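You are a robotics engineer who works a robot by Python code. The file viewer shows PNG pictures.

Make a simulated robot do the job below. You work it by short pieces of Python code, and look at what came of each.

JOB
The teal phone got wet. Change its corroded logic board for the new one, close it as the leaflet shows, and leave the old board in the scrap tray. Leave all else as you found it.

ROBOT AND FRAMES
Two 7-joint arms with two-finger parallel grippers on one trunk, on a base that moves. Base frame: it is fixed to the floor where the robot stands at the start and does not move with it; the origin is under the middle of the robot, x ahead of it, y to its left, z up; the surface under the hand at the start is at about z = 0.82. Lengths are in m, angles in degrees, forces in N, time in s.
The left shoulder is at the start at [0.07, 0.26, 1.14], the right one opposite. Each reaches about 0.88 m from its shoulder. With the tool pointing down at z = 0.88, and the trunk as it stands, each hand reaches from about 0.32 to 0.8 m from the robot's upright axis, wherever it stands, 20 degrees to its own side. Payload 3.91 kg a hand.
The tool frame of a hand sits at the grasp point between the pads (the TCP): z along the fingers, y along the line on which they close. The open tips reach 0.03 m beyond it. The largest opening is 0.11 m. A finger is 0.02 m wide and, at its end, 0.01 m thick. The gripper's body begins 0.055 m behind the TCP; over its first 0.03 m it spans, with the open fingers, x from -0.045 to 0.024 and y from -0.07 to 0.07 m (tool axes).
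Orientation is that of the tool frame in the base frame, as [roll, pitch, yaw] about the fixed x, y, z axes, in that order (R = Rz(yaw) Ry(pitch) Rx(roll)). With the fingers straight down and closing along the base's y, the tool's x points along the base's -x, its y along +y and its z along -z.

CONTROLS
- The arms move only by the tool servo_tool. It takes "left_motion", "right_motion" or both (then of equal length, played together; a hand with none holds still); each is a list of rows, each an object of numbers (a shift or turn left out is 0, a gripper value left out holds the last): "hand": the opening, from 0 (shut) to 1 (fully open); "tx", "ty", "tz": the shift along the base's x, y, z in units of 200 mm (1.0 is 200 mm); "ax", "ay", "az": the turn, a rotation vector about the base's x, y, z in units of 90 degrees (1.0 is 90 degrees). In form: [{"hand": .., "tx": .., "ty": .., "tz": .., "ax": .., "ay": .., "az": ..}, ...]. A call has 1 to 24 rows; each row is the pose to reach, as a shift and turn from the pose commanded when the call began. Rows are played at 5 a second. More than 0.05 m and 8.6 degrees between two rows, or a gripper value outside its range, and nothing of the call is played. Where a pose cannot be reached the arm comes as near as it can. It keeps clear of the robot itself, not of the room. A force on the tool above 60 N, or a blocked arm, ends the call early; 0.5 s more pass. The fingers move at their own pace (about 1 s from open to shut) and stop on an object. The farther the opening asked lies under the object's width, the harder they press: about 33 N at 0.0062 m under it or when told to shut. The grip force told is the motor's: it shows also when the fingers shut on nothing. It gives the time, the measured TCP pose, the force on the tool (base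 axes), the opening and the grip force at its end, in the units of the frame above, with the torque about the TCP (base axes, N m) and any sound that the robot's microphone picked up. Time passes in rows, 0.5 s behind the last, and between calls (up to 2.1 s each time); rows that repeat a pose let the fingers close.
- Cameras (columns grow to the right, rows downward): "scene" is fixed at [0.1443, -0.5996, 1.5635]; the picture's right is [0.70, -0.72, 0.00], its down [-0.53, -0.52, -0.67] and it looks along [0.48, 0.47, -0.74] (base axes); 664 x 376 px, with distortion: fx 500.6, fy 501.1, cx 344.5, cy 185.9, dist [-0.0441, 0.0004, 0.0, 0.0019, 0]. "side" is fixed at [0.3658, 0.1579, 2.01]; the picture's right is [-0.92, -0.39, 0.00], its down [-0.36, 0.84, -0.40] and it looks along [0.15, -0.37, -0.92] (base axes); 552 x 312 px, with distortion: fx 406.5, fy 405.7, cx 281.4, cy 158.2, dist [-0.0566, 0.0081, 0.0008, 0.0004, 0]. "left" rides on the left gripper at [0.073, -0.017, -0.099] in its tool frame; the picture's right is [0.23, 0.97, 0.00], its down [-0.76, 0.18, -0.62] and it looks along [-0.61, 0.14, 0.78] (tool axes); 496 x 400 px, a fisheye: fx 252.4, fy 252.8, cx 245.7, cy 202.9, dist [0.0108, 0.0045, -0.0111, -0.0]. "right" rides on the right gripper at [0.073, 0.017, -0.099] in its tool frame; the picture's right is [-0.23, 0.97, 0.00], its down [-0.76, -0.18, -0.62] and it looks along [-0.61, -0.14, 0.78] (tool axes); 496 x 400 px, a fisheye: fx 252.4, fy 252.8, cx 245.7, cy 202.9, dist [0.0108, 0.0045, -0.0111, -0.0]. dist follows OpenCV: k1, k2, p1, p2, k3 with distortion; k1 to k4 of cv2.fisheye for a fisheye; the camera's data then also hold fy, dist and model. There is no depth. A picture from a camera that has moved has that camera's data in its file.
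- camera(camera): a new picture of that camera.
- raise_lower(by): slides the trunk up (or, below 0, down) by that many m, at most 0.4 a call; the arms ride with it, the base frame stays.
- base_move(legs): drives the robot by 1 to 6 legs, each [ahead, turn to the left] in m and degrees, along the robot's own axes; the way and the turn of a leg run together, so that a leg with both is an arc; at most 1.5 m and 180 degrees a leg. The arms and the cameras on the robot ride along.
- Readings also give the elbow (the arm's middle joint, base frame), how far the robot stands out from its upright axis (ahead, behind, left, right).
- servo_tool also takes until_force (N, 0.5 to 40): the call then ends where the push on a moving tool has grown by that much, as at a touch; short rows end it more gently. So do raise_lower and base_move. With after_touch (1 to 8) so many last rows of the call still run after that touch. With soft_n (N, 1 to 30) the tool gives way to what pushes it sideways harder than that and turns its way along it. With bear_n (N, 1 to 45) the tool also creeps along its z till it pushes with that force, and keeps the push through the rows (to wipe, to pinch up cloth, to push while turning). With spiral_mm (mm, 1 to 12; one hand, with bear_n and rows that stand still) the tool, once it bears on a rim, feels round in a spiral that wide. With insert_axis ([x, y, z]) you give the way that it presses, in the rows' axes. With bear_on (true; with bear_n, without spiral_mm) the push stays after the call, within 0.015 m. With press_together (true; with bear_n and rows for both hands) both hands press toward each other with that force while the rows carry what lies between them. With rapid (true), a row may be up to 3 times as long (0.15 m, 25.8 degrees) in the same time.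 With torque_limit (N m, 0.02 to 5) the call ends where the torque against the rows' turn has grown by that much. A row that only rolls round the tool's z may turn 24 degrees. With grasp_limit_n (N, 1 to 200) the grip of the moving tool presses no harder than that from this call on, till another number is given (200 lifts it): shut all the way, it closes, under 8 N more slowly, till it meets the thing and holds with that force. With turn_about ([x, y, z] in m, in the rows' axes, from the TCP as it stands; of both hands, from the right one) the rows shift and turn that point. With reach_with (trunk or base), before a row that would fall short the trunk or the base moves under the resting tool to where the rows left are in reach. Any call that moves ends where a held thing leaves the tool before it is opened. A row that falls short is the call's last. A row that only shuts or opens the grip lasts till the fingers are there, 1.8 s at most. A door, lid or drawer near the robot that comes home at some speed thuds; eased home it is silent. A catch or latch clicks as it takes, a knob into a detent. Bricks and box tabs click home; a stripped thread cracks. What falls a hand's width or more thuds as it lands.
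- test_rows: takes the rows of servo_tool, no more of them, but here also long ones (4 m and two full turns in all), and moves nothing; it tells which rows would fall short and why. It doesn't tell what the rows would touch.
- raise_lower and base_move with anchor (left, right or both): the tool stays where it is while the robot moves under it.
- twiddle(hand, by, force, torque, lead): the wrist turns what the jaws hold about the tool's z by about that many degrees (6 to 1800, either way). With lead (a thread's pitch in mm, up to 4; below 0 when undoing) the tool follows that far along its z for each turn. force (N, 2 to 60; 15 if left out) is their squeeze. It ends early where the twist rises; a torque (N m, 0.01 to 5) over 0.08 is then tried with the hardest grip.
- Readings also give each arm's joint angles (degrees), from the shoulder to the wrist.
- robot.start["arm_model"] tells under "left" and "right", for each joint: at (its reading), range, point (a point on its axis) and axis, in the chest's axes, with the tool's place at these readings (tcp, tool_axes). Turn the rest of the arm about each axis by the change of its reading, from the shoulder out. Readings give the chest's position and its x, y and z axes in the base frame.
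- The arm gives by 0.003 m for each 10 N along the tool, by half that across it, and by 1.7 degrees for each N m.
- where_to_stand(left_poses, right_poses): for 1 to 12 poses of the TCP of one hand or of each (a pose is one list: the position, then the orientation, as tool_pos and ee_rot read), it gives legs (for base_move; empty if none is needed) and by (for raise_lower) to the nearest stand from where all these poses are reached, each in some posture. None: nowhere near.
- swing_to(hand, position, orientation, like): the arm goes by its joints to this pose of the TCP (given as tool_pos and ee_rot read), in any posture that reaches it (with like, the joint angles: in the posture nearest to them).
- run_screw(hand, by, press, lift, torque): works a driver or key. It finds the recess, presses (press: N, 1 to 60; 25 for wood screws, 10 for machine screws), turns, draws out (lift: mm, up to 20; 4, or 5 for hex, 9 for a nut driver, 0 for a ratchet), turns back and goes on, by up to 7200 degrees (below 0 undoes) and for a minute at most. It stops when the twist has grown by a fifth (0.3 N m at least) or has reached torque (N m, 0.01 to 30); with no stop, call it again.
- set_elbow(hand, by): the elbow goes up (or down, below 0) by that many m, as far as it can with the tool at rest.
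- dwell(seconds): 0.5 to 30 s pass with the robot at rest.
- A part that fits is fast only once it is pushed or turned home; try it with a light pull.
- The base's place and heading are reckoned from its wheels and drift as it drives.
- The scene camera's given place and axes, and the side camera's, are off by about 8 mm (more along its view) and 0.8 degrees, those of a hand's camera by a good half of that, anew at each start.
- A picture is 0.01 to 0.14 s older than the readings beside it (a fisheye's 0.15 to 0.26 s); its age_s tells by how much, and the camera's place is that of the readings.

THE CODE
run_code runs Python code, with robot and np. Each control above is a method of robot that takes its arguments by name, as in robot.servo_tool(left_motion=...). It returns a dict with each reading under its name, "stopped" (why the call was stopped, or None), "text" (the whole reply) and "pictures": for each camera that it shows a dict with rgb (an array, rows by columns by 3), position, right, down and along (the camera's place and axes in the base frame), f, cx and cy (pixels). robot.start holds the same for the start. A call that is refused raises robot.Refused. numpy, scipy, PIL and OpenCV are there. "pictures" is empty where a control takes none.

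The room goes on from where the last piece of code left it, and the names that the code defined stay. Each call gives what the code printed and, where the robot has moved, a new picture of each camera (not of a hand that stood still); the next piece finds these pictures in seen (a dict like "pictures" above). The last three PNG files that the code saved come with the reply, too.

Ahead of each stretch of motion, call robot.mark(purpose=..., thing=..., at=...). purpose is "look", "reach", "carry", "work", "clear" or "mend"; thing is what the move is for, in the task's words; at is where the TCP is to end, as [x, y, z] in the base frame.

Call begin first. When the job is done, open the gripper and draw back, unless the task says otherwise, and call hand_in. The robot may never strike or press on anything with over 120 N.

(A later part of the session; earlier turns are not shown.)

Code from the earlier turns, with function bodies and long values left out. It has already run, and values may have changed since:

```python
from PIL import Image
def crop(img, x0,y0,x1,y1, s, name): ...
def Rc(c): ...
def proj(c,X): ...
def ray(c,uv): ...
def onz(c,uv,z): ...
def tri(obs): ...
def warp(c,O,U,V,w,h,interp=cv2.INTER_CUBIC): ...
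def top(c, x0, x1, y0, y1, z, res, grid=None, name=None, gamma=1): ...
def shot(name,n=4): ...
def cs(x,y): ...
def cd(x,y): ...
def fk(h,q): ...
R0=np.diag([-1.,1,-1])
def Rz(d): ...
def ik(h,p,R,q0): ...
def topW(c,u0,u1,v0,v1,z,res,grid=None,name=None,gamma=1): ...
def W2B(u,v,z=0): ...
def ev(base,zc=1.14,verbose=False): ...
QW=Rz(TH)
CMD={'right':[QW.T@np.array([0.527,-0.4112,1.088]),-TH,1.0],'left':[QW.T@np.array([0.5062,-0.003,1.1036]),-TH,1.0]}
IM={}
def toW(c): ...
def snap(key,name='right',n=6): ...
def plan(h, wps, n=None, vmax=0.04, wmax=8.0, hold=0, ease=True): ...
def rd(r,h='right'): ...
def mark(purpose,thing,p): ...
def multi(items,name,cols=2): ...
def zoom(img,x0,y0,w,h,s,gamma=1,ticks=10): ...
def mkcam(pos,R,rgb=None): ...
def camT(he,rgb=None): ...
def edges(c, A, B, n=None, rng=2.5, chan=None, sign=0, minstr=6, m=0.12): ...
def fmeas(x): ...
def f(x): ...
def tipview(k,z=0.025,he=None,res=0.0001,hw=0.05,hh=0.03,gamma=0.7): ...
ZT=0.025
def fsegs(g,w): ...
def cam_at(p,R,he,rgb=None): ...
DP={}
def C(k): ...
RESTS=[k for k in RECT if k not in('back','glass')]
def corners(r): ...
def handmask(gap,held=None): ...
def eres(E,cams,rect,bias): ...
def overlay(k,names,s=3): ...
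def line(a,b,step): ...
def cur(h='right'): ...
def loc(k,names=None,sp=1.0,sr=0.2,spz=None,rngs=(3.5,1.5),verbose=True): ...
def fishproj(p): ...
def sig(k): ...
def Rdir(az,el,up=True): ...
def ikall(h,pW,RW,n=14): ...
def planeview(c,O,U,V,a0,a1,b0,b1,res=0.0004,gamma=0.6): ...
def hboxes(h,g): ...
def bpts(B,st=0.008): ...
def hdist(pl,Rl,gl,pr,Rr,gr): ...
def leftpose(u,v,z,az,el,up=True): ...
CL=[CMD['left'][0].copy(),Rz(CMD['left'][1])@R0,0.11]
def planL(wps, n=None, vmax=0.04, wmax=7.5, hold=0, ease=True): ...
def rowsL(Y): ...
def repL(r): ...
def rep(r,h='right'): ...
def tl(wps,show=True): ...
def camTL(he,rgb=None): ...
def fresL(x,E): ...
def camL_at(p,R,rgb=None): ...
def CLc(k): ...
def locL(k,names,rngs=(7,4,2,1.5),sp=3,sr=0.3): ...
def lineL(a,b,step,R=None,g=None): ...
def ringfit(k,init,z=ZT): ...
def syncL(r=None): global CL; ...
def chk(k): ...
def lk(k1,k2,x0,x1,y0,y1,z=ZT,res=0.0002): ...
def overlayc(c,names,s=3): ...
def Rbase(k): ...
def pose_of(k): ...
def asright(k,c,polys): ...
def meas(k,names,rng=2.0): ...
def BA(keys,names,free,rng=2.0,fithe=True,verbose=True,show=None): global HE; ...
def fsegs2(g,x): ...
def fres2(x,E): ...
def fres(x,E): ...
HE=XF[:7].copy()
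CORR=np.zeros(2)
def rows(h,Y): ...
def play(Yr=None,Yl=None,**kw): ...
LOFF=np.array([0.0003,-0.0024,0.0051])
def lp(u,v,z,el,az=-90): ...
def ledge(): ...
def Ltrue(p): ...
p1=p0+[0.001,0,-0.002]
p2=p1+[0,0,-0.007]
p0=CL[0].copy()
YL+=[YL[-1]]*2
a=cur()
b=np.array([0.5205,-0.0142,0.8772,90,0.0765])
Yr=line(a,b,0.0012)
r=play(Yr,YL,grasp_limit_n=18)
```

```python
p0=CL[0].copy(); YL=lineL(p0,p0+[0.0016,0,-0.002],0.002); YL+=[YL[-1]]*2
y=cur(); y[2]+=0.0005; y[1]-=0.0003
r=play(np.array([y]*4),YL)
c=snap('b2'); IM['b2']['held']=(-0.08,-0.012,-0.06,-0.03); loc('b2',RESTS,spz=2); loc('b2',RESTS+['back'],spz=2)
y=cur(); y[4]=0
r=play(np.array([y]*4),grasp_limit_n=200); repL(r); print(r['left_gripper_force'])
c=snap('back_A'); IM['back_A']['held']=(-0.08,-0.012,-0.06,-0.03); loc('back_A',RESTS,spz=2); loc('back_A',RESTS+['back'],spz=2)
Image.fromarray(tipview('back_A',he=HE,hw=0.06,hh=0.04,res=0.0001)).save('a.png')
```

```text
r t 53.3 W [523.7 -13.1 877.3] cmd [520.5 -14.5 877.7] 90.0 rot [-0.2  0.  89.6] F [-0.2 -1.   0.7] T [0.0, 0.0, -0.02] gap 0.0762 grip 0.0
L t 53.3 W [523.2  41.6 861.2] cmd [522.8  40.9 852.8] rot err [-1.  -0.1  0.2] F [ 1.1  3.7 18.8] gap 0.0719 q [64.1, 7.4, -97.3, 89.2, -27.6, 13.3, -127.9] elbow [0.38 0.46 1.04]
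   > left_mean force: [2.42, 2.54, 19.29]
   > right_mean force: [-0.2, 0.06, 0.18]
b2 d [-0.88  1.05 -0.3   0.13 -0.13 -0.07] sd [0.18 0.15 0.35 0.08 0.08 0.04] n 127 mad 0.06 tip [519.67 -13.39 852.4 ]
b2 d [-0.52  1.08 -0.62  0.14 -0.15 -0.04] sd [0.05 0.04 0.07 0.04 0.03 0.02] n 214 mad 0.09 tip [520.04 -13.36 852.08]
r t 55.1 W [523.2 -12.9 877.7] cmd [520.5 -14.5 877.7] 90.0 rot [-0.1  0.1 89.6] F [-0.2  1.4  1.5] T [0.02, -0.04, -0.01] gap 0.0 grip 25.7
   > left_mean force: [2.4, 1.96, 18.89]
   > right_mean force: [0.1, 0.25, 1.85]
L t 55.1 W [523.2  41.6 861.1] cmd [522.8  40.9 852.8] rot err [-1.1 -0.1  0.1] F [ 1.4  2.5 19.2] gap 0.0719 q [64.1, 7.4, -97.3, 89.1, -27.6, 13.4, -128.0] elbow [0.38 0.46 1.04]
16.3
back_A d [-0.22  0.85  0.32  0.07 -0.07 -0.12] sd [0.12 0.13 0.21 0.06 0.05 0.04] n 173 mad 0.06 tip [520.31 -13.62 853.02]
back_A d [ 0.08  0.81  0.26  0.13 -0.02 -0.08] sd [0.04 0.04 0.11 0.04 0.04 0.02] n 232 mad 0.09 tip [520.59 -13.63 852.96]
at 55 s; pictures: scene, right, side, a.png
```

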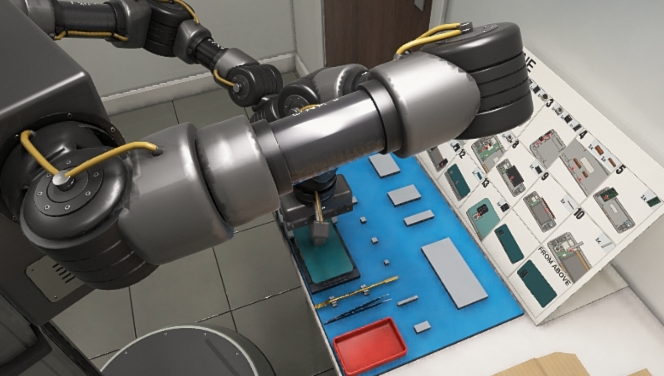

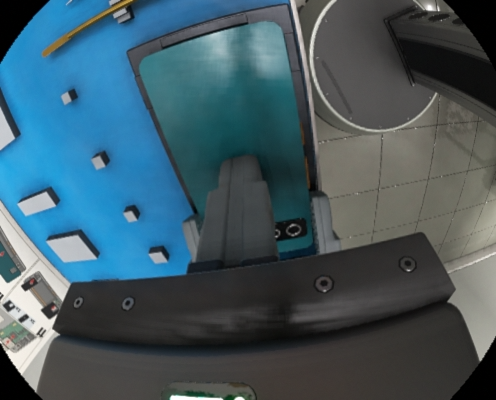

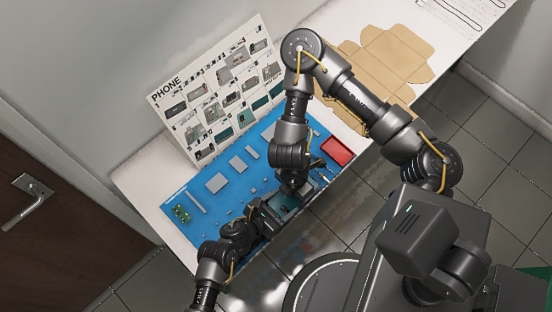

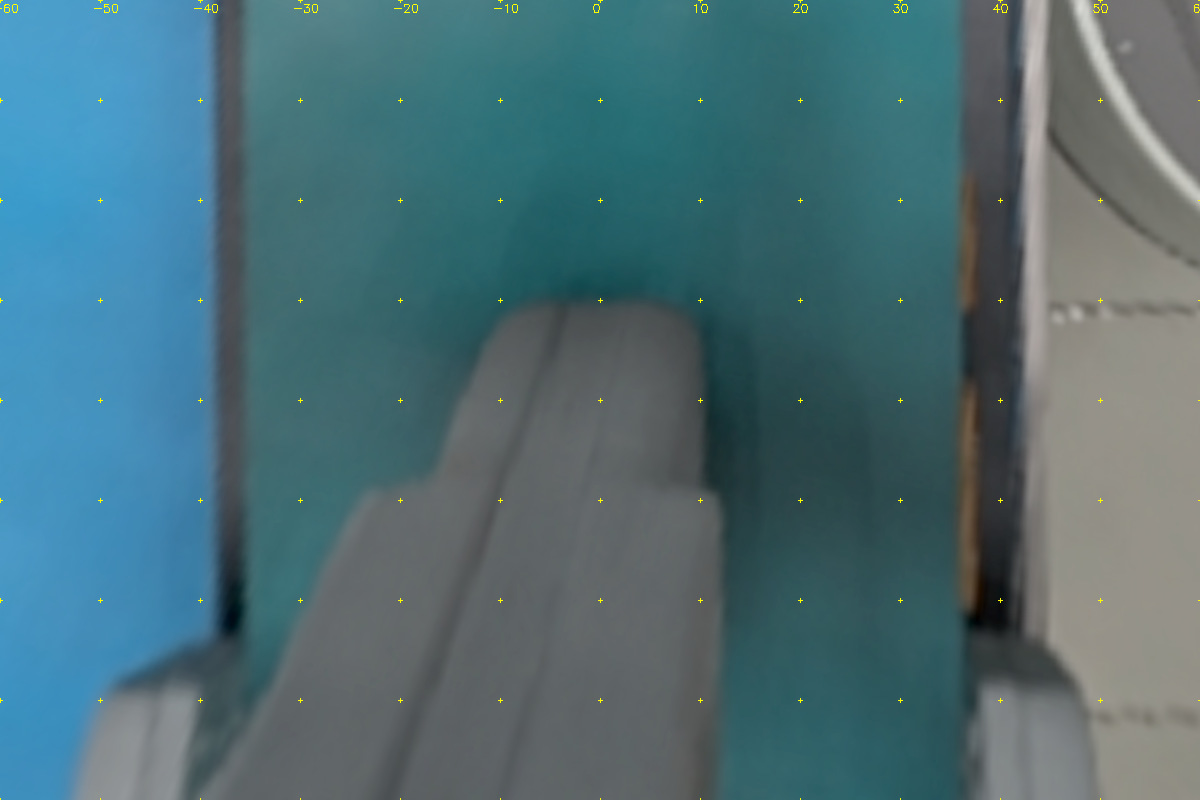

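```python
a=cur(); a[4]=0
w1=np.array([0.5205,-0.020,0.882,90,0.080]); w2=np.array([0.5205,-0.0455,0.882,90,0.080]); dn=np.array([0.5206,-0.0460,0.8762,90,0.080])
Yr=np.vstack([[[0.5205,-0.0145,0.8805,90,0.080]],[w1],line(w1,w2,0.007),line(w2,dn,0.002),[dn]*2])
p0=CL[0].copy(); YL=lineL(p0,p0+[0.0008,0.0008,-0.0035],0.001)
mark('mend','back cover of the teal phone',dn)
r=play(Yr,YL)
c=snap('b3'); IM['b3']['held']=(-0.1,-0.045,-0.06,-0.03); loc('b3',RESTS,spz=2); loc('b3',RESTS+['back'],spz=2)
Image.fromarray(tipview('b3',he=HE,hw=0.06,hh=0.04,res=0.0001)).save('a.png')
```

```text
r t 58.1 W [522.4 -44.  876.5] cmd [520.6 -46.  876.2] 90.0 rot [-0.4  0.1 89.6] F [-0.5  0.2  0.1] T [0.0, 0.02, 0.01] gap 0.0804 grip 0.1
L t 58.1 W [523.3  41.7 861. ] cmd [523.6  41.7 849.3] rot err [-1.7  0.  -0.1] F [-3.   1.3 27.1] gap 0.0719 q [63.9, 7.4, -97.3, 88.6, -27.4, 14.0, -128.2] elbow [0.38 0.46 1.04]
   > left_mean force: [-2.38, 3.0, 26.74]
   > right_mean force: [0.27, 0.07, 0.01]
b3 d [-0.65  0.43  1.03  0.06 -0.27 -0.03] sd [0.1  0.15 0.21 0.07 0.06 0.05] n 127 mad 0.06 tip [520.07 -45.54 852.24]
b3 d [-0.09  0.57  0.65  0.07 -0.3  -0.05] sd [0.05 0.05 0.14 0.05 0.05 0.02] n 185 mad 0.13 tip [520.64 -45.4  851.85]
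at 58 s; pictures: scene, right, side, a.png
```

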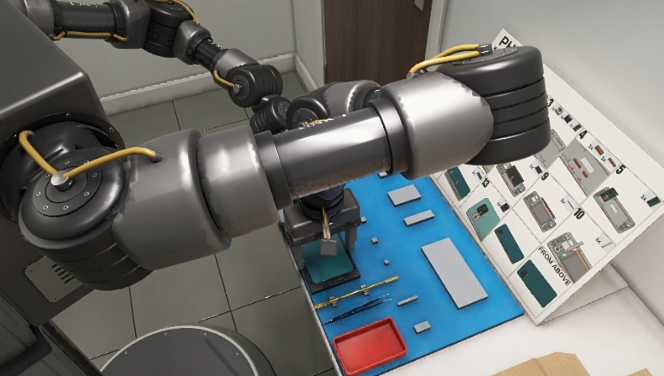

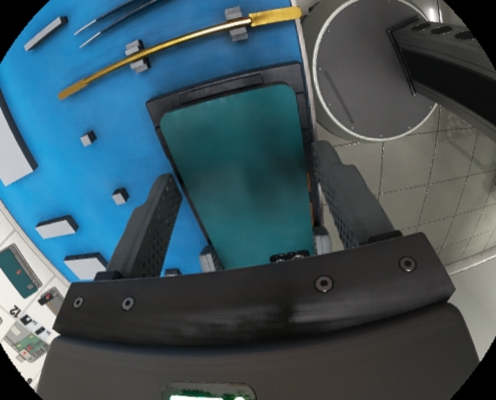

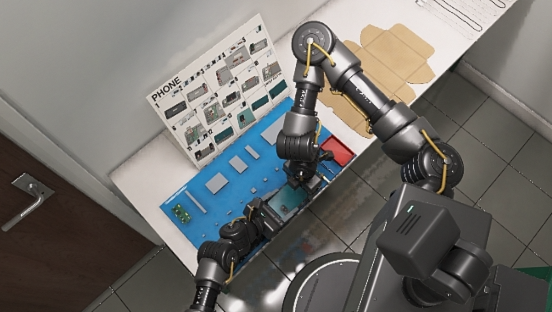

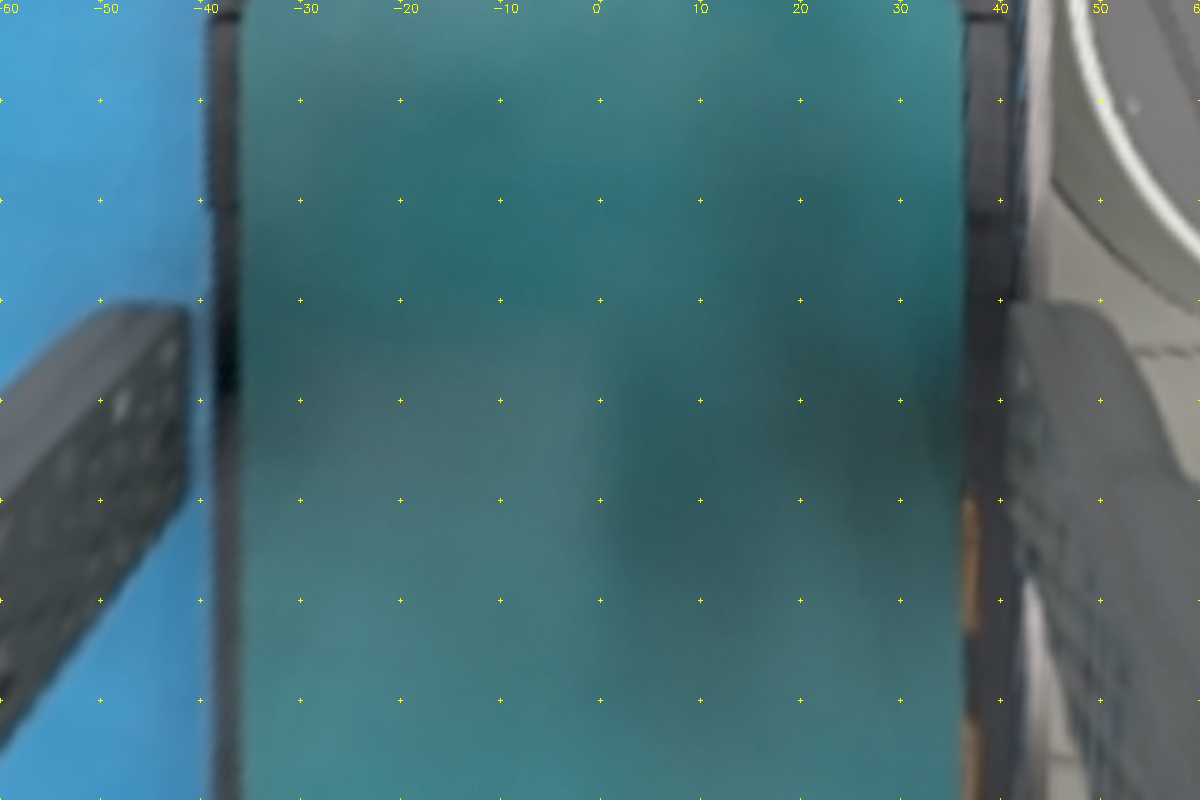

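```python
y=cur(); y[2]-=0.0009; y[1]-=0.0018; CORR[:]=(0,0.22); y2=y.copy(); y2[4]=0
mark('work','back cover of the teal phone',y+[0,0,0.01,0,0])
r=play(np.array([y,y]+[y2]*6),grasp_limit_n=14); repL(r)
def chkb(k):
    c=snap(k,n=4); IM[k]['held']=(-0.1,-0.045,-0.06,-0.03); a=loc(k,RESTS,spz=2,verbose=False); d=DP[k].copy(); b=loc(k,RESTS+['back'],spz=2,verbose=False)
    print(k,'rests',(a*1000).round(2),d[3:].round(2),'with cover',(b*1000).round(2),DP[k][3:].round(2))
chkb('b4')
Image.fromarray(tipview('b4',he=HE,hw=0.06,hh=0.05,res=0.0001)).save('a.png')
```

```text
r t 59.8 W [523.  -46.3 875.1] cmd [520.6 -47.8 875.3] 90.0 rot [-0.1  0.  89.7] F [-2.3 -1.  -0.1] T [0.02, 0.13, -0.01] gap 0.0716 grip 12.6
   > left_mean force: [-2.15, 2.95, 26.47]
   > right_mean force: [-1.84, 0.34, 0.08]
L t 59.8 W [523.3  41.7 861. ] cmd [523.6  41.7 849.3] rot err [-1.5  0.  -0.2] F [-2.6  1.9 26.5] gap 0.0719 q [63.9, 7.4, -97.3, 88.6, -27.4, 14.0, -128.2] elbow [0.38 0.46 1.04]
b4 rests [519.86 -47.12 850.49] [ 0.15  0.01 -0.03] with cover [520.4  -47.03 850.1 ] [ 0.17 -0.02 -0.03]
at 60 s; pictures: scene, right, side, a.png
```

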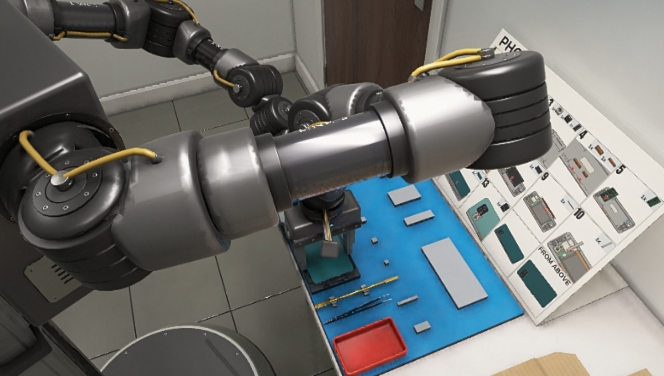

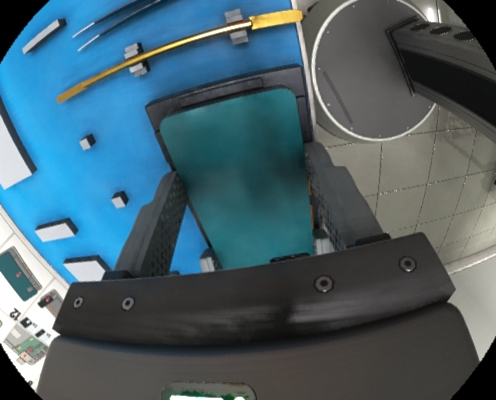

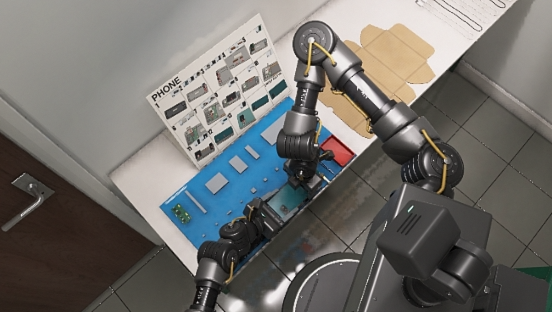

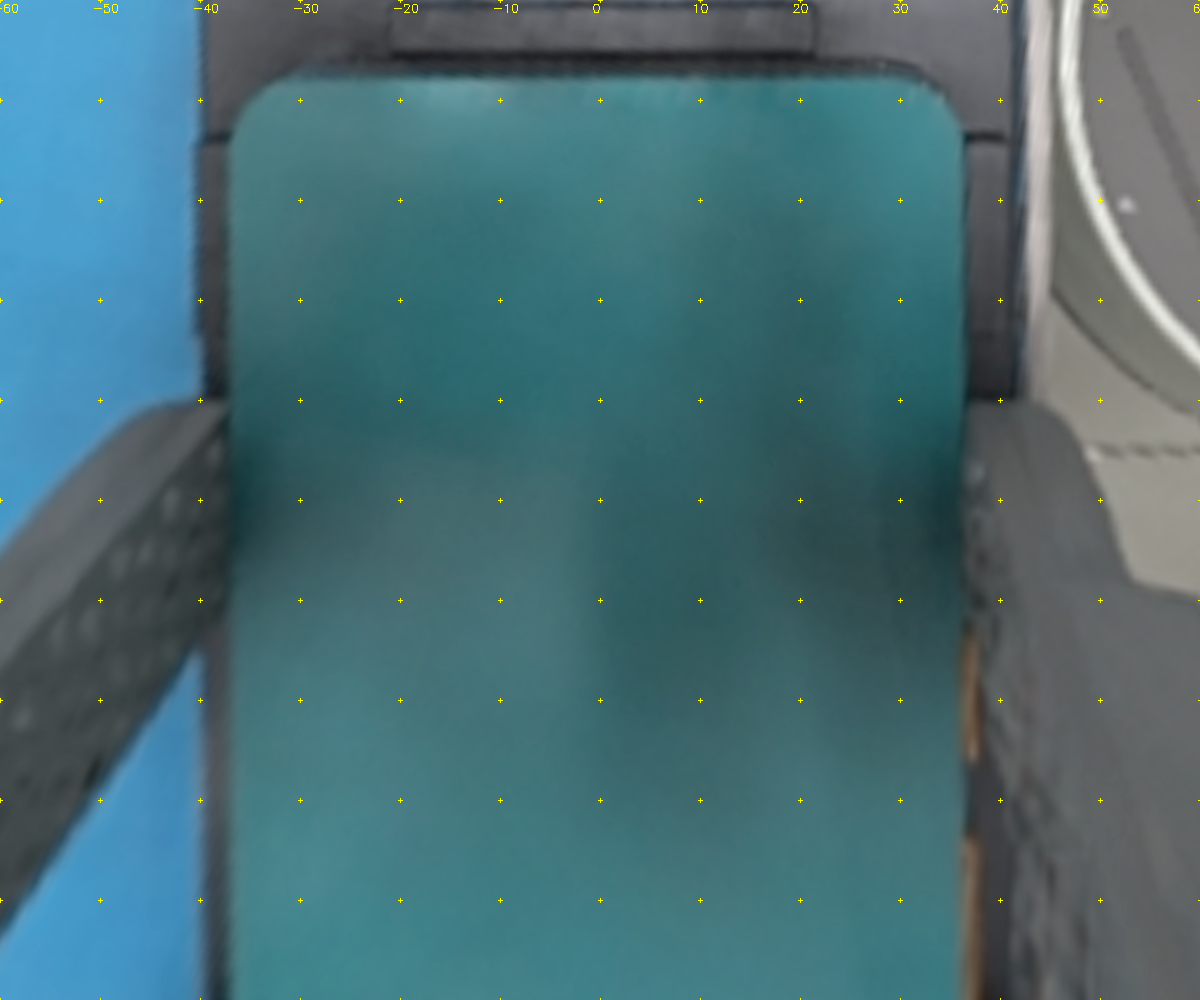

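```python
def forces(r):
    o=[]
    for l in r['text'].split('\n'):
        if 'mean force' in l: o.append((QW.T@np.array(eval(l.split(':')[1]))).round(1))
    return o
for i in range(5,8):
    y=cur(); y[2]+=0.0012
    r=play(np.array([y]*3)); chkb('b%d'%i)
    if r['stopped'] or 'click' in r['text']: break
```

```text
r t 60.5 W [523.  -46.3 875.1] cmd [520.6 -47.8 876.5] 90.0 rot [-0.1  0.  89.7] F [-2.3 -0.5 -2.7] T [0.01, 0.08, 0.03] gap 0.0716 grip 12.9
   > left_mean force: [-1.65, 3.56, 26.66]
   > right_mean force: [-2.99, 0.24, -3.04]
b5 rests [519.85 -47.08 850.53] [ 0.14  0.02 -0.05] with cover [520.39 -47.03 850.14] [ 0.16 -0.01 -0.03]
r t 61.2 W [523.1 -46.2 875.3] cmd [520.6 -47.8 877.7] 90.0 rot [-0.1  0.1 89.8] F [-2.5 -0.7 -5. ] T [-0.05, 0.07, 0.0] gap 0.0716 grip 12.9
   > left_mean force: [-2.33, 2.83, 26.93]
   > right_mean force: [-2.67, 0.57, -5.52]
b6 rests [519.9  -47.08 850.67] [ 0.06  0.04 -0.03] with cover [520.38 -47.07 850.25] [ 0.08 -0.01 -0.01]
r t 61.9 W [522.8 -47.4 875.9] cmd [520.6 -47.8 878.9] 90.0 rot [-0.1  0.  89.8] F [-1.6  2.  -6.7] T [0.03, 0.06, 0.04] gap 0.0716 grip 13.1
   > left_mean force: [-2.33, 2.7, 26.72]
   > right_mean force: [-0.97, 2.56, -6.12]
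b7 rests [520.05 -47.1  851.6 ] [0.14 0.03 0.04] with cover [520.38 -47.3  850.97] [ 0.18 -0.11  0.12]
at 62 s; pictures: scene, side
```

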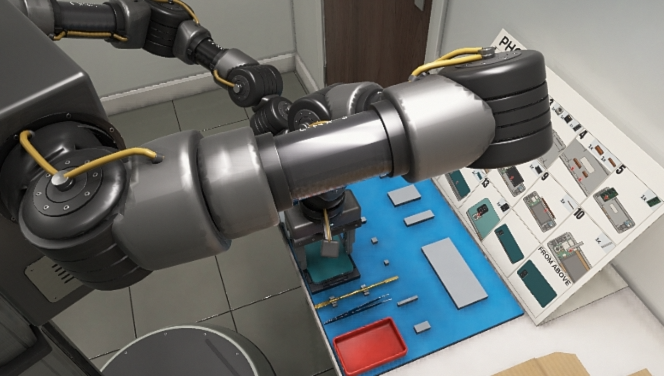

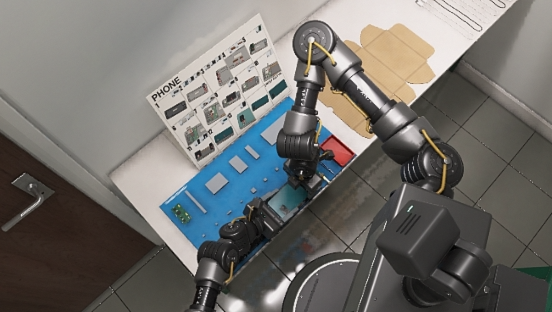

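```python
def coverw(k):
    c=camT(HE,IM[k]['rgb']); out=[]
    for A,B,sg in (([0.035,-0.0367,ZT],[0.014,-0.0367,ZT],1),([0.035,0.0365,ZT],[0.014,0.0365,ZT],1),([0.0425,-0.025,ZT],[0.0425,0.025,ZT],1)):
        t,uv,nn,st=edges(c,A,B,rng=3,chan=(-1,0.7,0.3),m=0.0); out.append(np.median(onz(c,uv,ZT),0)*1000)
    return round(out[0][1],2),round(out[1][1],2),'w',round(out[1][1]-out[0][1],2),'end',round(out[2][0],2)
for k in ('b4','b5','b6','b7'): print(k,coverw(k))
a=tipview('b6',he=HE,hw=0.05,hh=0.07,res=0.00014);b=tipview('b7',he=HE,hw=0.05,hh=0.07,res=0.00014)
multi([b,np.clip(128+4*(b.astype(float)-a),0,255).astype(np.uint8)],'a.png')
```

```text
b4 (np.float64(-37.05), np.float64(36.37), 'w', np.float64(73.43), 'end', np.float64(42.3))
b5 (np.float64(-37.07), np.float64(36.4), 'w', np.float64(73.48), 'end', np.float64(42.29))
b6 (np.float64(-37.1), np.float64(36.41), 'w', np.float64(73.51), 'end', np.float64(42.31))
b7 (np.float64(-37.12), np.float64(36.41), 'w', np.float64(73.53), 'end', np.float64(42.19))
at 62 s; pictures: a.png
```

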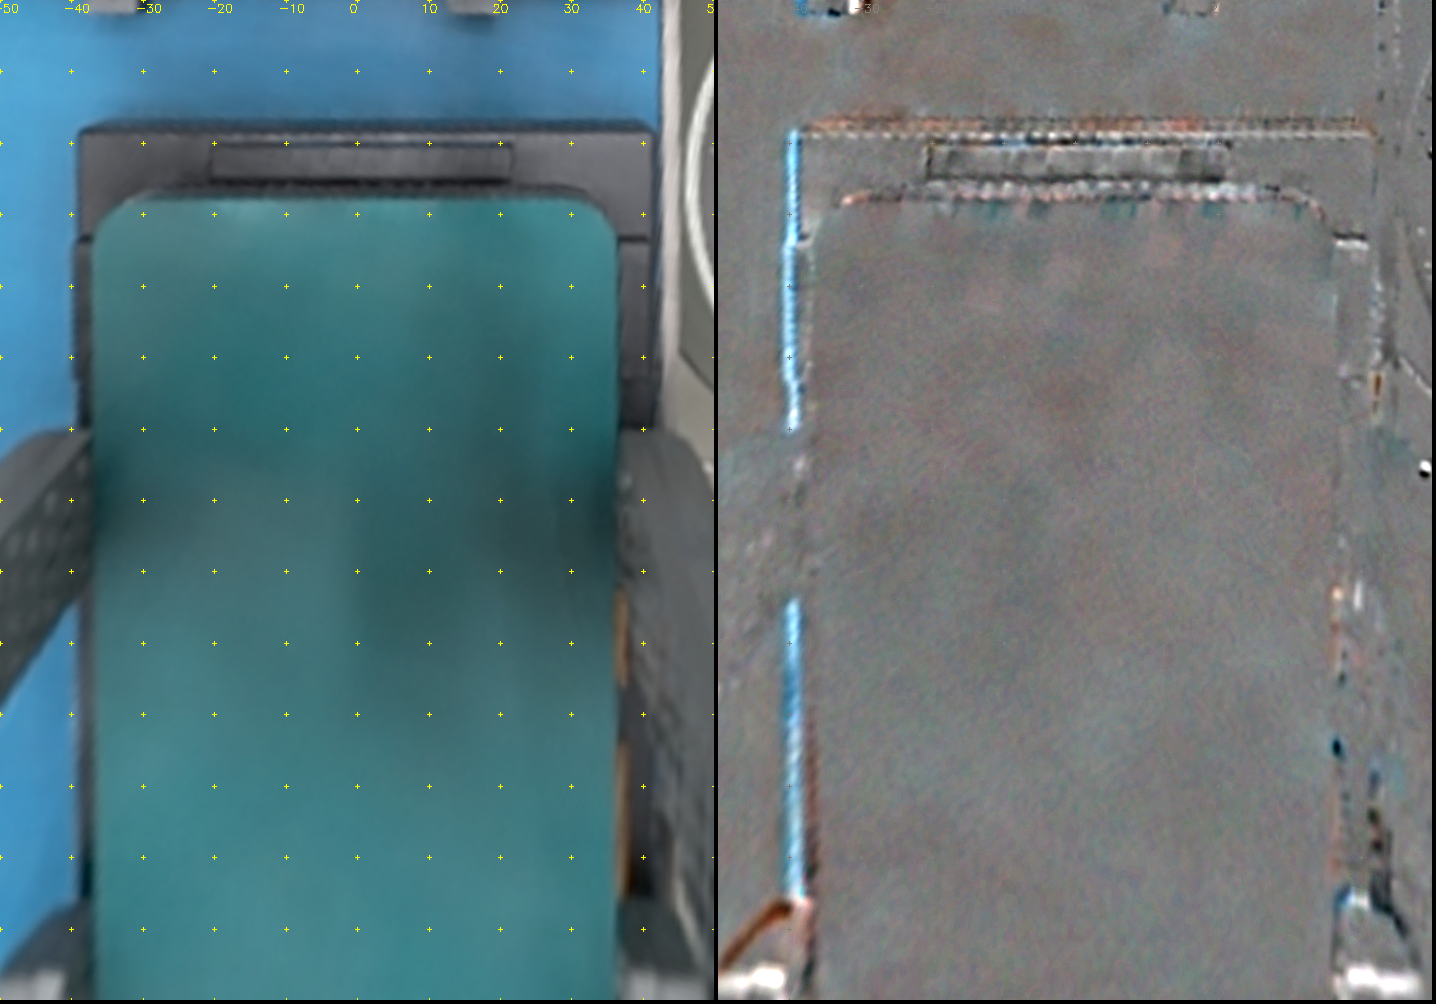

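```python
y=cur(); y[2]=0.8752
r=play(np.vstack([line(cur(),y,0.0015),[y]]))
c=snap('b8',n=12); IM['b8']['held']=(-0.1,-0.045,-0.06,-0.03); loc('b8',RESTS,spz=2)
Image.fromarray(zoom(c['rgb'],45,0,265,125,6,0.7,0)).save('a.png')
Image.fromarray(top(C('b8'),0.465,0.635,-0.165,-0.075,0.841,0.00012,0.01,gamma=0.7)).save('b.png')
```

```text
r t 62.8 W [522.9 -47.5 875.8] cmd [520.6 -47.8 875.2] 90.0 rot [-0.1 -0.1 89.8] F [-2.2 -2.4  3. ] T [0.05, 0.05, 0.03] gap 0.0716 grip 12.4
b8 d [-0.48  0.58  1.5   0.19  0.01  0.07] sd [0.1  0.14 0.19 0.07 0.06 0.05] n 136 mad 0.07 tip [520.11 -47.13 851.7 ]
at 63 s; pictures: scene, side, a.png, b.png
```

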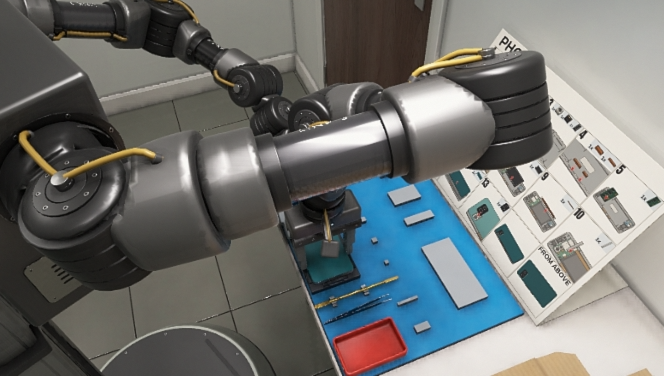

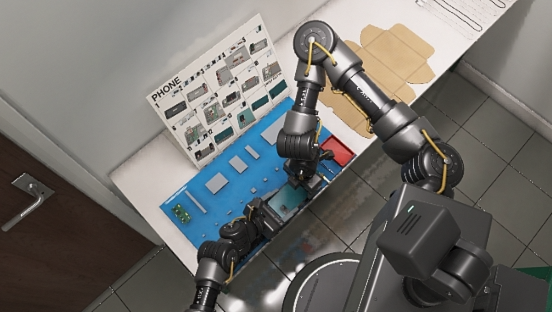

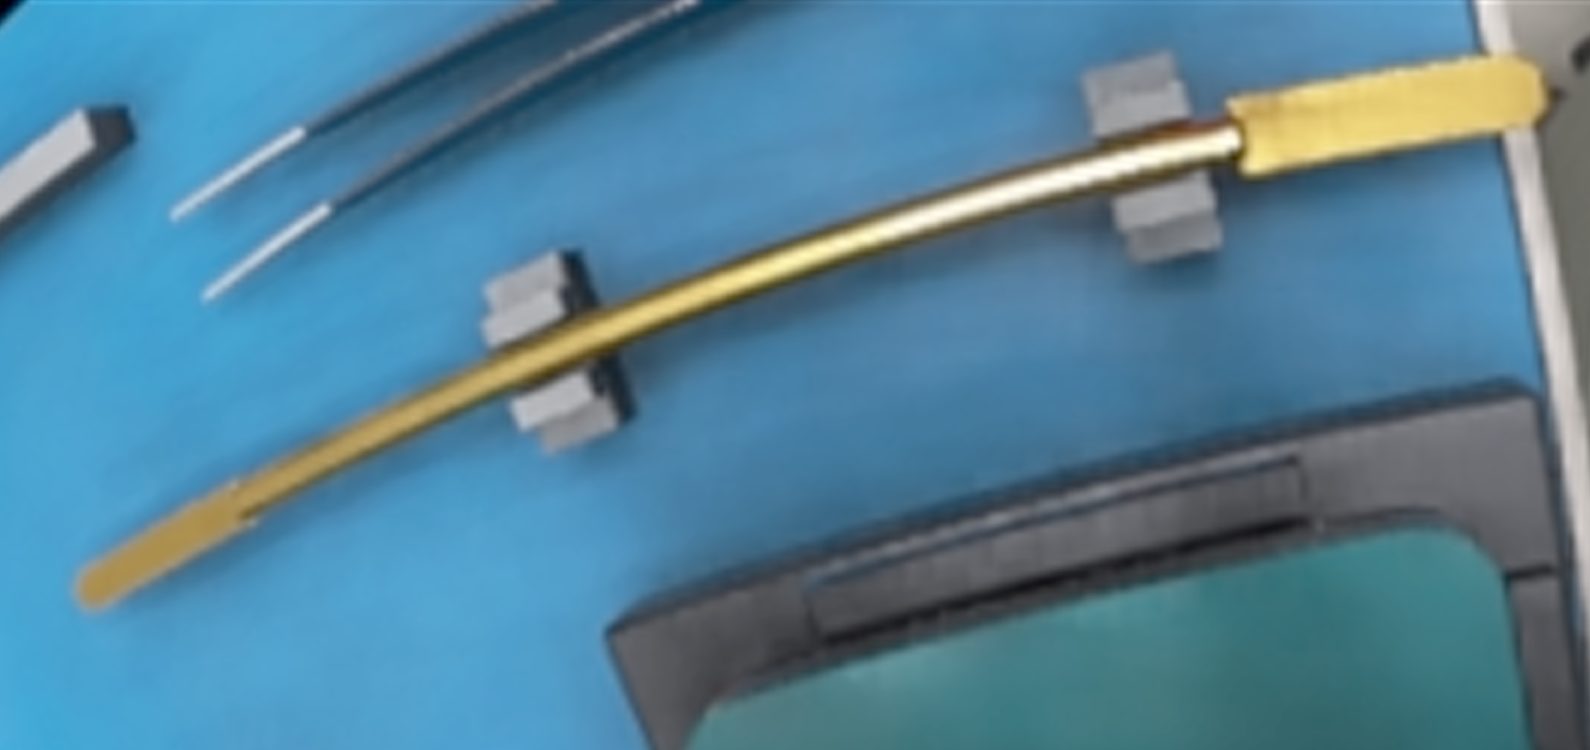

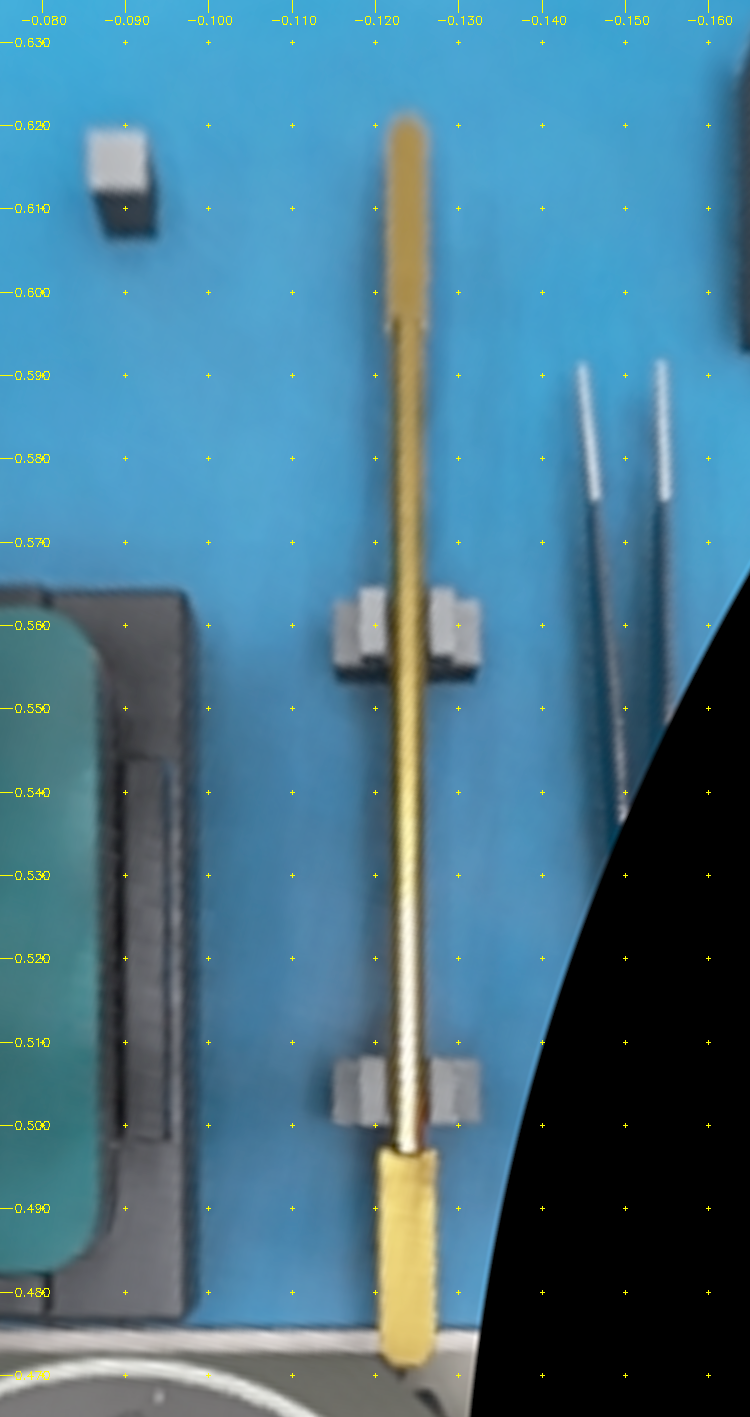

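```python
y=cur(); y[2]=0.8728
mark('mend','back cover of the teal phone',[0.5206,-0.0478,0.877])
r=play(np.vstack([line(cur(),y,0.0012),[y]*2])); chkb('b9')
y=cur(); y[2]=0.8769; y[4]=0.079
y0=y.copy(); y0[2]=0.8750
r=play(np.array([y0,y0,y0,y,y,y])); chkb('b10'); print(coverw('b10'))
```

```text
r t 63.7 W [523.6 -46.2 875.3] cmd [520.6 -47.8 872.8] 90.0 rot [-0.1  0.  90. ] F [-2.2 -2.4  6.7] T [0.03, 0.11, 0.08] gap 0.0716 grip 13.0
   > left_mean force: [-0.84, 1.92, 25.58]
   > right_mean force: [-2.75, -0.94, 6.85]
b9 rests [520.13 -47.13 850.67] [0.19 0.02 0.08] with cover [520.44 -47.   850.27] [ 0.14 -0.06  0.05]
r t 65.0 W [522.9 -45.2 876.5] cmd [520.6 -47.8 876.9] 90.0 rot [-0.4  0.1 89.9] F [-0.1 -0.  -0.4] T [0.01, 0.0, 0.01] gap 0.0791 grip 0.0
   > left_mean force: [-1.78, 2.98, 26.83]
   > right_mean force: [0.11, -0.08, 0.04]
b10 rests [521.09 -47.21 852.43] [ 0.18 -0.2   0.11] with cover [521.35 -47.09 852.02] [ 0.13 -0.28  0.07]
(np.float64(-38.34), np.float64(37.1), 'w', np.float64(75.45), 'end', np.float64(42.7))
at 65 s; pictures: scene, right, side
```

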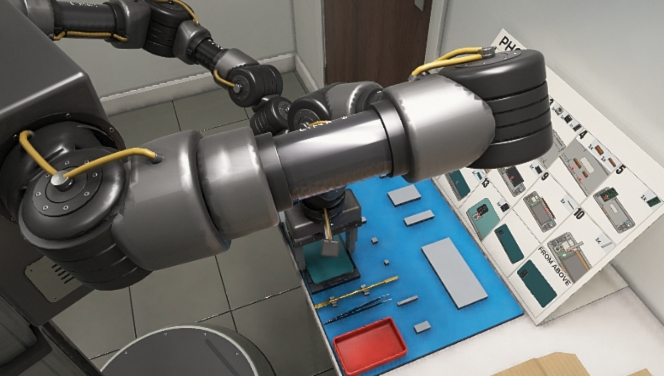

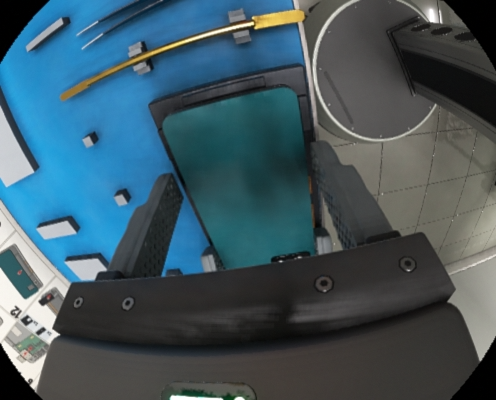

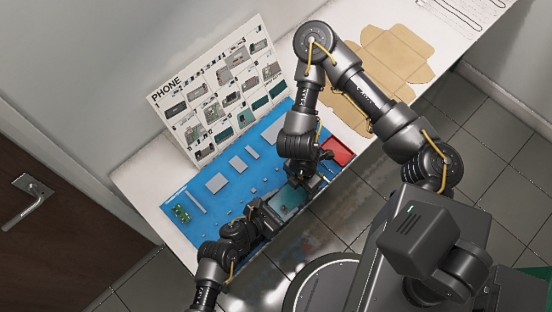

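```python
y=cur(); y[2]-=0.0002; y[0]-=0.0002; CORR[:]=(-0.05,0.15); y2=y.copy(); y2[4]=0
mark('work','back cover of the teal phone',y+[0,0,0.01,0,0])
r=play(np.array([y,y,y]+[y2]*5),grasp_limit_n=12); chkb('b11'); print(coverw('b11'))
```

```text
r t 67.6 W [522.5 -45.3 876.7] cmd [520.4 -47.8 876.7] 90.0 rot [ 0.3  0.2 89.9] F [-2.6 -0.8 -0.4] T [0.01, 0.05, 0.02] gap 0.0715 grip 9.4
   > left_mean force: [-1.16, 2.36, 26.09]
   > right_mean force: [-1.82, 0.6, 0.12]
b11 rests [520.21 -47.37 852.59] [-0.07  0.35  0.13] with cover [520.45 -47.29 852.31] [-0.09  0.29  0.11]
Traceback (most recent call last):
  File "code63", line 4, in <module>
    r=play(np.array([y,y,y]+[y2]*5),grasp_limit_n=12); chkb('b11'); print(coverw('b11'))
                                                                          ~~~~~~^^^^^^^
  File "code60", line 6, in coverw
    return round(out[0][1],2),round(out[1][1],2),'w',round(out[1][1]-out[0][1],2),'end',round(out[2][0],2)
                 ~~~~~~^^^
IndexError: invalid index to scalar variable.
at 68 s; pictures: scene, right, side
```

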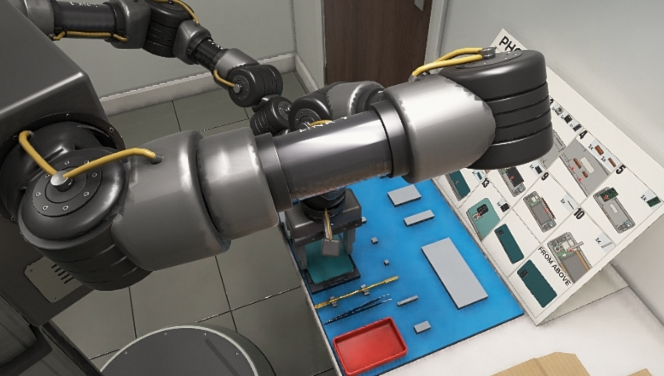

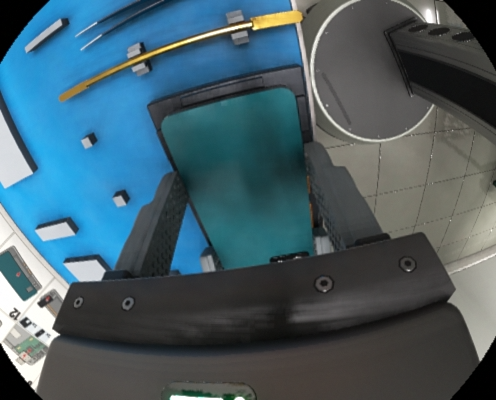

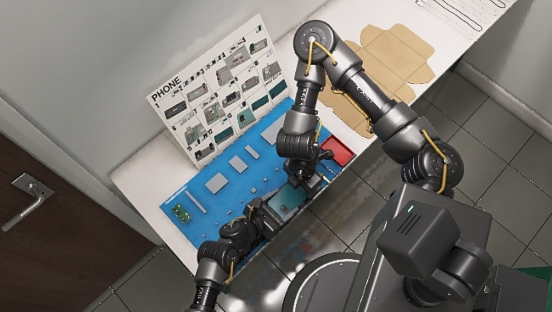

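```python
def coverw(k):
    c=camT(HE,IM[k]['rgb']); out=[]
    for A,B in (([0.035,-0.0362,ZT],[0.014,-0.0362,ZT]),([0.035,0.0362,ZT],[0.014,0.0362,ZT])):
        t,uv,nn,st=edges(c,A,B,rng=3,chan=(-1,0.7,0.3),m=0.0,minstr=2); out.append(float(np.median(np.atleast_2d(onz(c,uv,ZT))[:,1])*1000))
    return round(out[0],2),round(out[1],2),'w',round(out[1]-out[0],2)
print(coverw('b11'))
for i in range(12,18):
    y=cur(); y[2]+=0.0008
    r=play(np.array([y]*3))
    if r['stopped']: break
    chkb('b%d'%i); w=coverw('b%d'%i); print(w)
    if 'click' in r['text'] or forces(r)[1][2]<-5: break
```

```text
(-36.12, 36.1, 'w', 72.22)
r t 68.7 W [526.2 -47.2 877.4] cmd [520.4 -47.8 877.5] 90.0 rot [-0.   0.1 89.9] F [ 0.5 -1.4  2.8] T [0.0, 0.01, 0.01] gap 0.06 grip 0.2
   > left_mean force: [-1.87, 2.61, 26.12]
   > right_mean force: [0.34, -0.35, 0.54]
   > stopped in row 3 (right hand): the held thing left the tool; the commanded pose is now the measured one
STOPPED
at 69 s; pictures: scene, right, side
```

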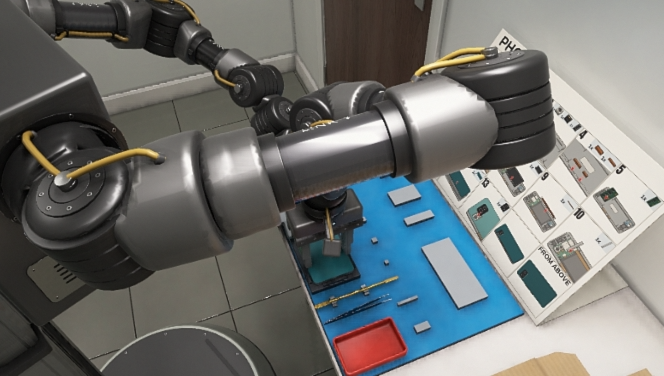

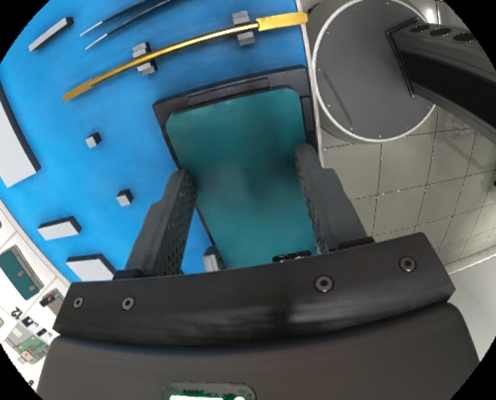

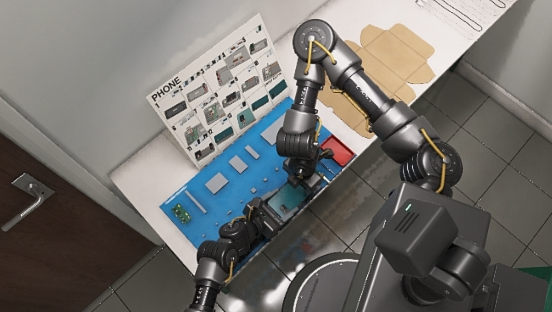

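```python
syncL()
CMD['right']=[np.array([0.5237,-0.0485,0.8778]),90,0.06/0.11]
a=cur(); b=a.copy(); b[2]-=0.002; d=b.copy(); d[1]+=0.005; d[0]-=0.003
mark('mend','back cover of the teal phone',d)
r=play(np.vstack([[b,b],line(b,d,0.0015),[d]*3]))
c=snap('b20'); IM['b20']['held']=(-0.1,-0.045,-0.06,-0.03); loc('b20',RESTS,sp=3,spz=3)
```

```text
r t 71.2 W [521.9 -42.3 877.8] cmd [520.7 -43.5 875.8] 90.0 rot [ 0.1  0.6 89.8] F [ 0.7 -4.   5.9] T [-0.11, -0.09, -0.05] gap 0.0598 grip 0.6
   > left_mean force: [-1.26, 2.38, 3.18]
   > right_mean force: [-1.4, -3.69, 5.75]
b20 d [-0.62 -0.82  2.63 -0.45  0.22  0.06] sd [0.1  0.15 0.21 0.07 0.06 0.05] n 143 mad 0.06 tip [519.98 -44.52 853.44]
at 71 s; pictures: scene, right, side
```

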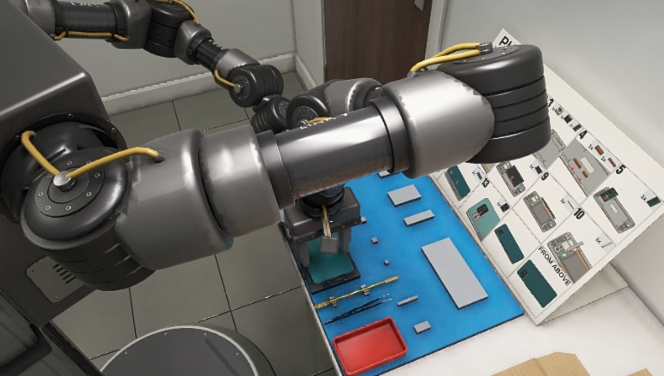

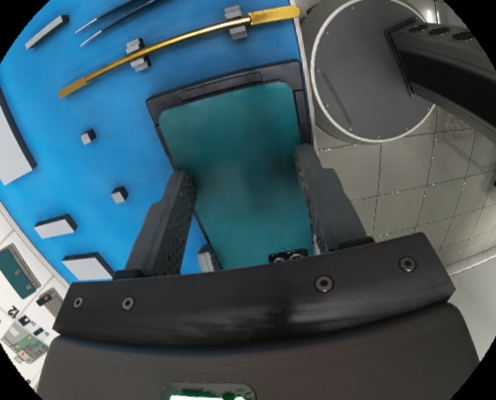

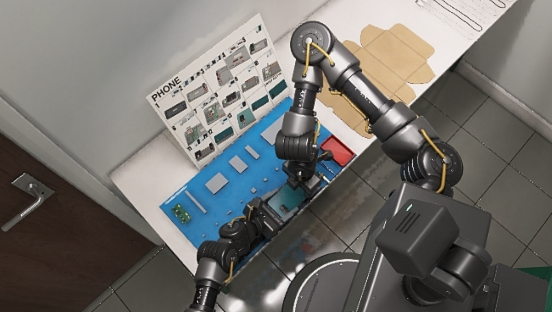

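```python
def lpu(u,v,z,el,az=-90):
    R=Rdir(az,el,True); return np.array([u,v,z])/1000-LOFF-R[:,0]*0.0096-R[:,2]*0.030,R
def uedge(): return (CL[0]+LOFF+CL[1][:,0]*0.0096+CL[1][:,2]*0.030)*1000
print(ledge())
CMD['right']=[np.array([0.5202,-0.0435,0.8758]),90,0.06/0.11]
Yr=plan('right',[(0.5203,-0.045,0.8815,90,0.080),(0.5205,-0.0475,0.8815,90,0.080)],n=4); CORR[:]=(0.3,-0.15)
YL=[(CL[0]+[0,0,0.001],CL[1],0.082)]*2+planL([(*lp(521,30,857,30),0.082),(*lp(521,62,863,45),0.06),(*lpu(521,64,864,62),0.0),(*lpu(521,63.3,857,65),0.0)],n=12,hold=3)
Yr=np.vstack([Yr]+[Yr[-1:]]*(len(YL)-len(Yr)))
print([round(hdist(Ltrue(p),R,g,y[:3],Rz(90)@R0,y[4])) for (p,R,g),y in zip(YL,Yr)])
print(robot.test_rows(right_motion=rows('right',Yr),left_motion=rowsL(YL))['text'])
for p,R,g in YL: print(((p+LOFF-R[:,0]*0.0096+R[:,2]*0.030)*1000).round(1),((p+LOFF+R[:,0]*0.0096+R[:,2]*0.030)*1000).round(1),round(g,3))
```

```text
[523.44356171  15.19996238 845.64116424]
[43, 44, 55, 63, 69, 75, 71, 66, 59, 53, 48, 44, 41, 37, 37, 37, 37]
every row is in reach
[523.4  15.2 846.6] [523.4   6.7 863.9] 0.082
[523.4  15.2 846.6] [523.4   6.7 863.9] 0.082
[521.5  25.  853.9] [521.5  15.9 870.8] 0.064
[521.   33.2 858.1] [521.   23.3 874.5] 0.082
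[521.   41.1 860.5] [521.   30.3 876.4] 0.08
[521.   49.3 862.4] [521.   37.5 877.6] 0.074
[521.   56.9 863.3] [521.   44.1 877.6] 0.067
[521.   63.3 862.7] [521.   49.5 876.1] 0.058
[521.   69.2 861.3] [521.   54.4 873.5] 0.041
[521.   74.2 859.5] [521.   58.6 870.7] 0.022
[521.   78.  857.6] [521.   61.7 867.8] 0.008
[521.   80.3 855.8] [521.   63.5 865.1] 0.001
[521.   81.2 853.3] [521.   64.1 862. ] 0.0
[521.   80.7 848.9] [521.   63.3 857. ] 0.0
[521.   80.7 848.9] [521.   63.3 857. ] 0.0
[521.   80.7 848.9] [521.   63.3 857. ] 0.0
[521.   80.7 848.9] [521.   63.3 857. ] 0.0
at 71 s; pictures: scene, side
```

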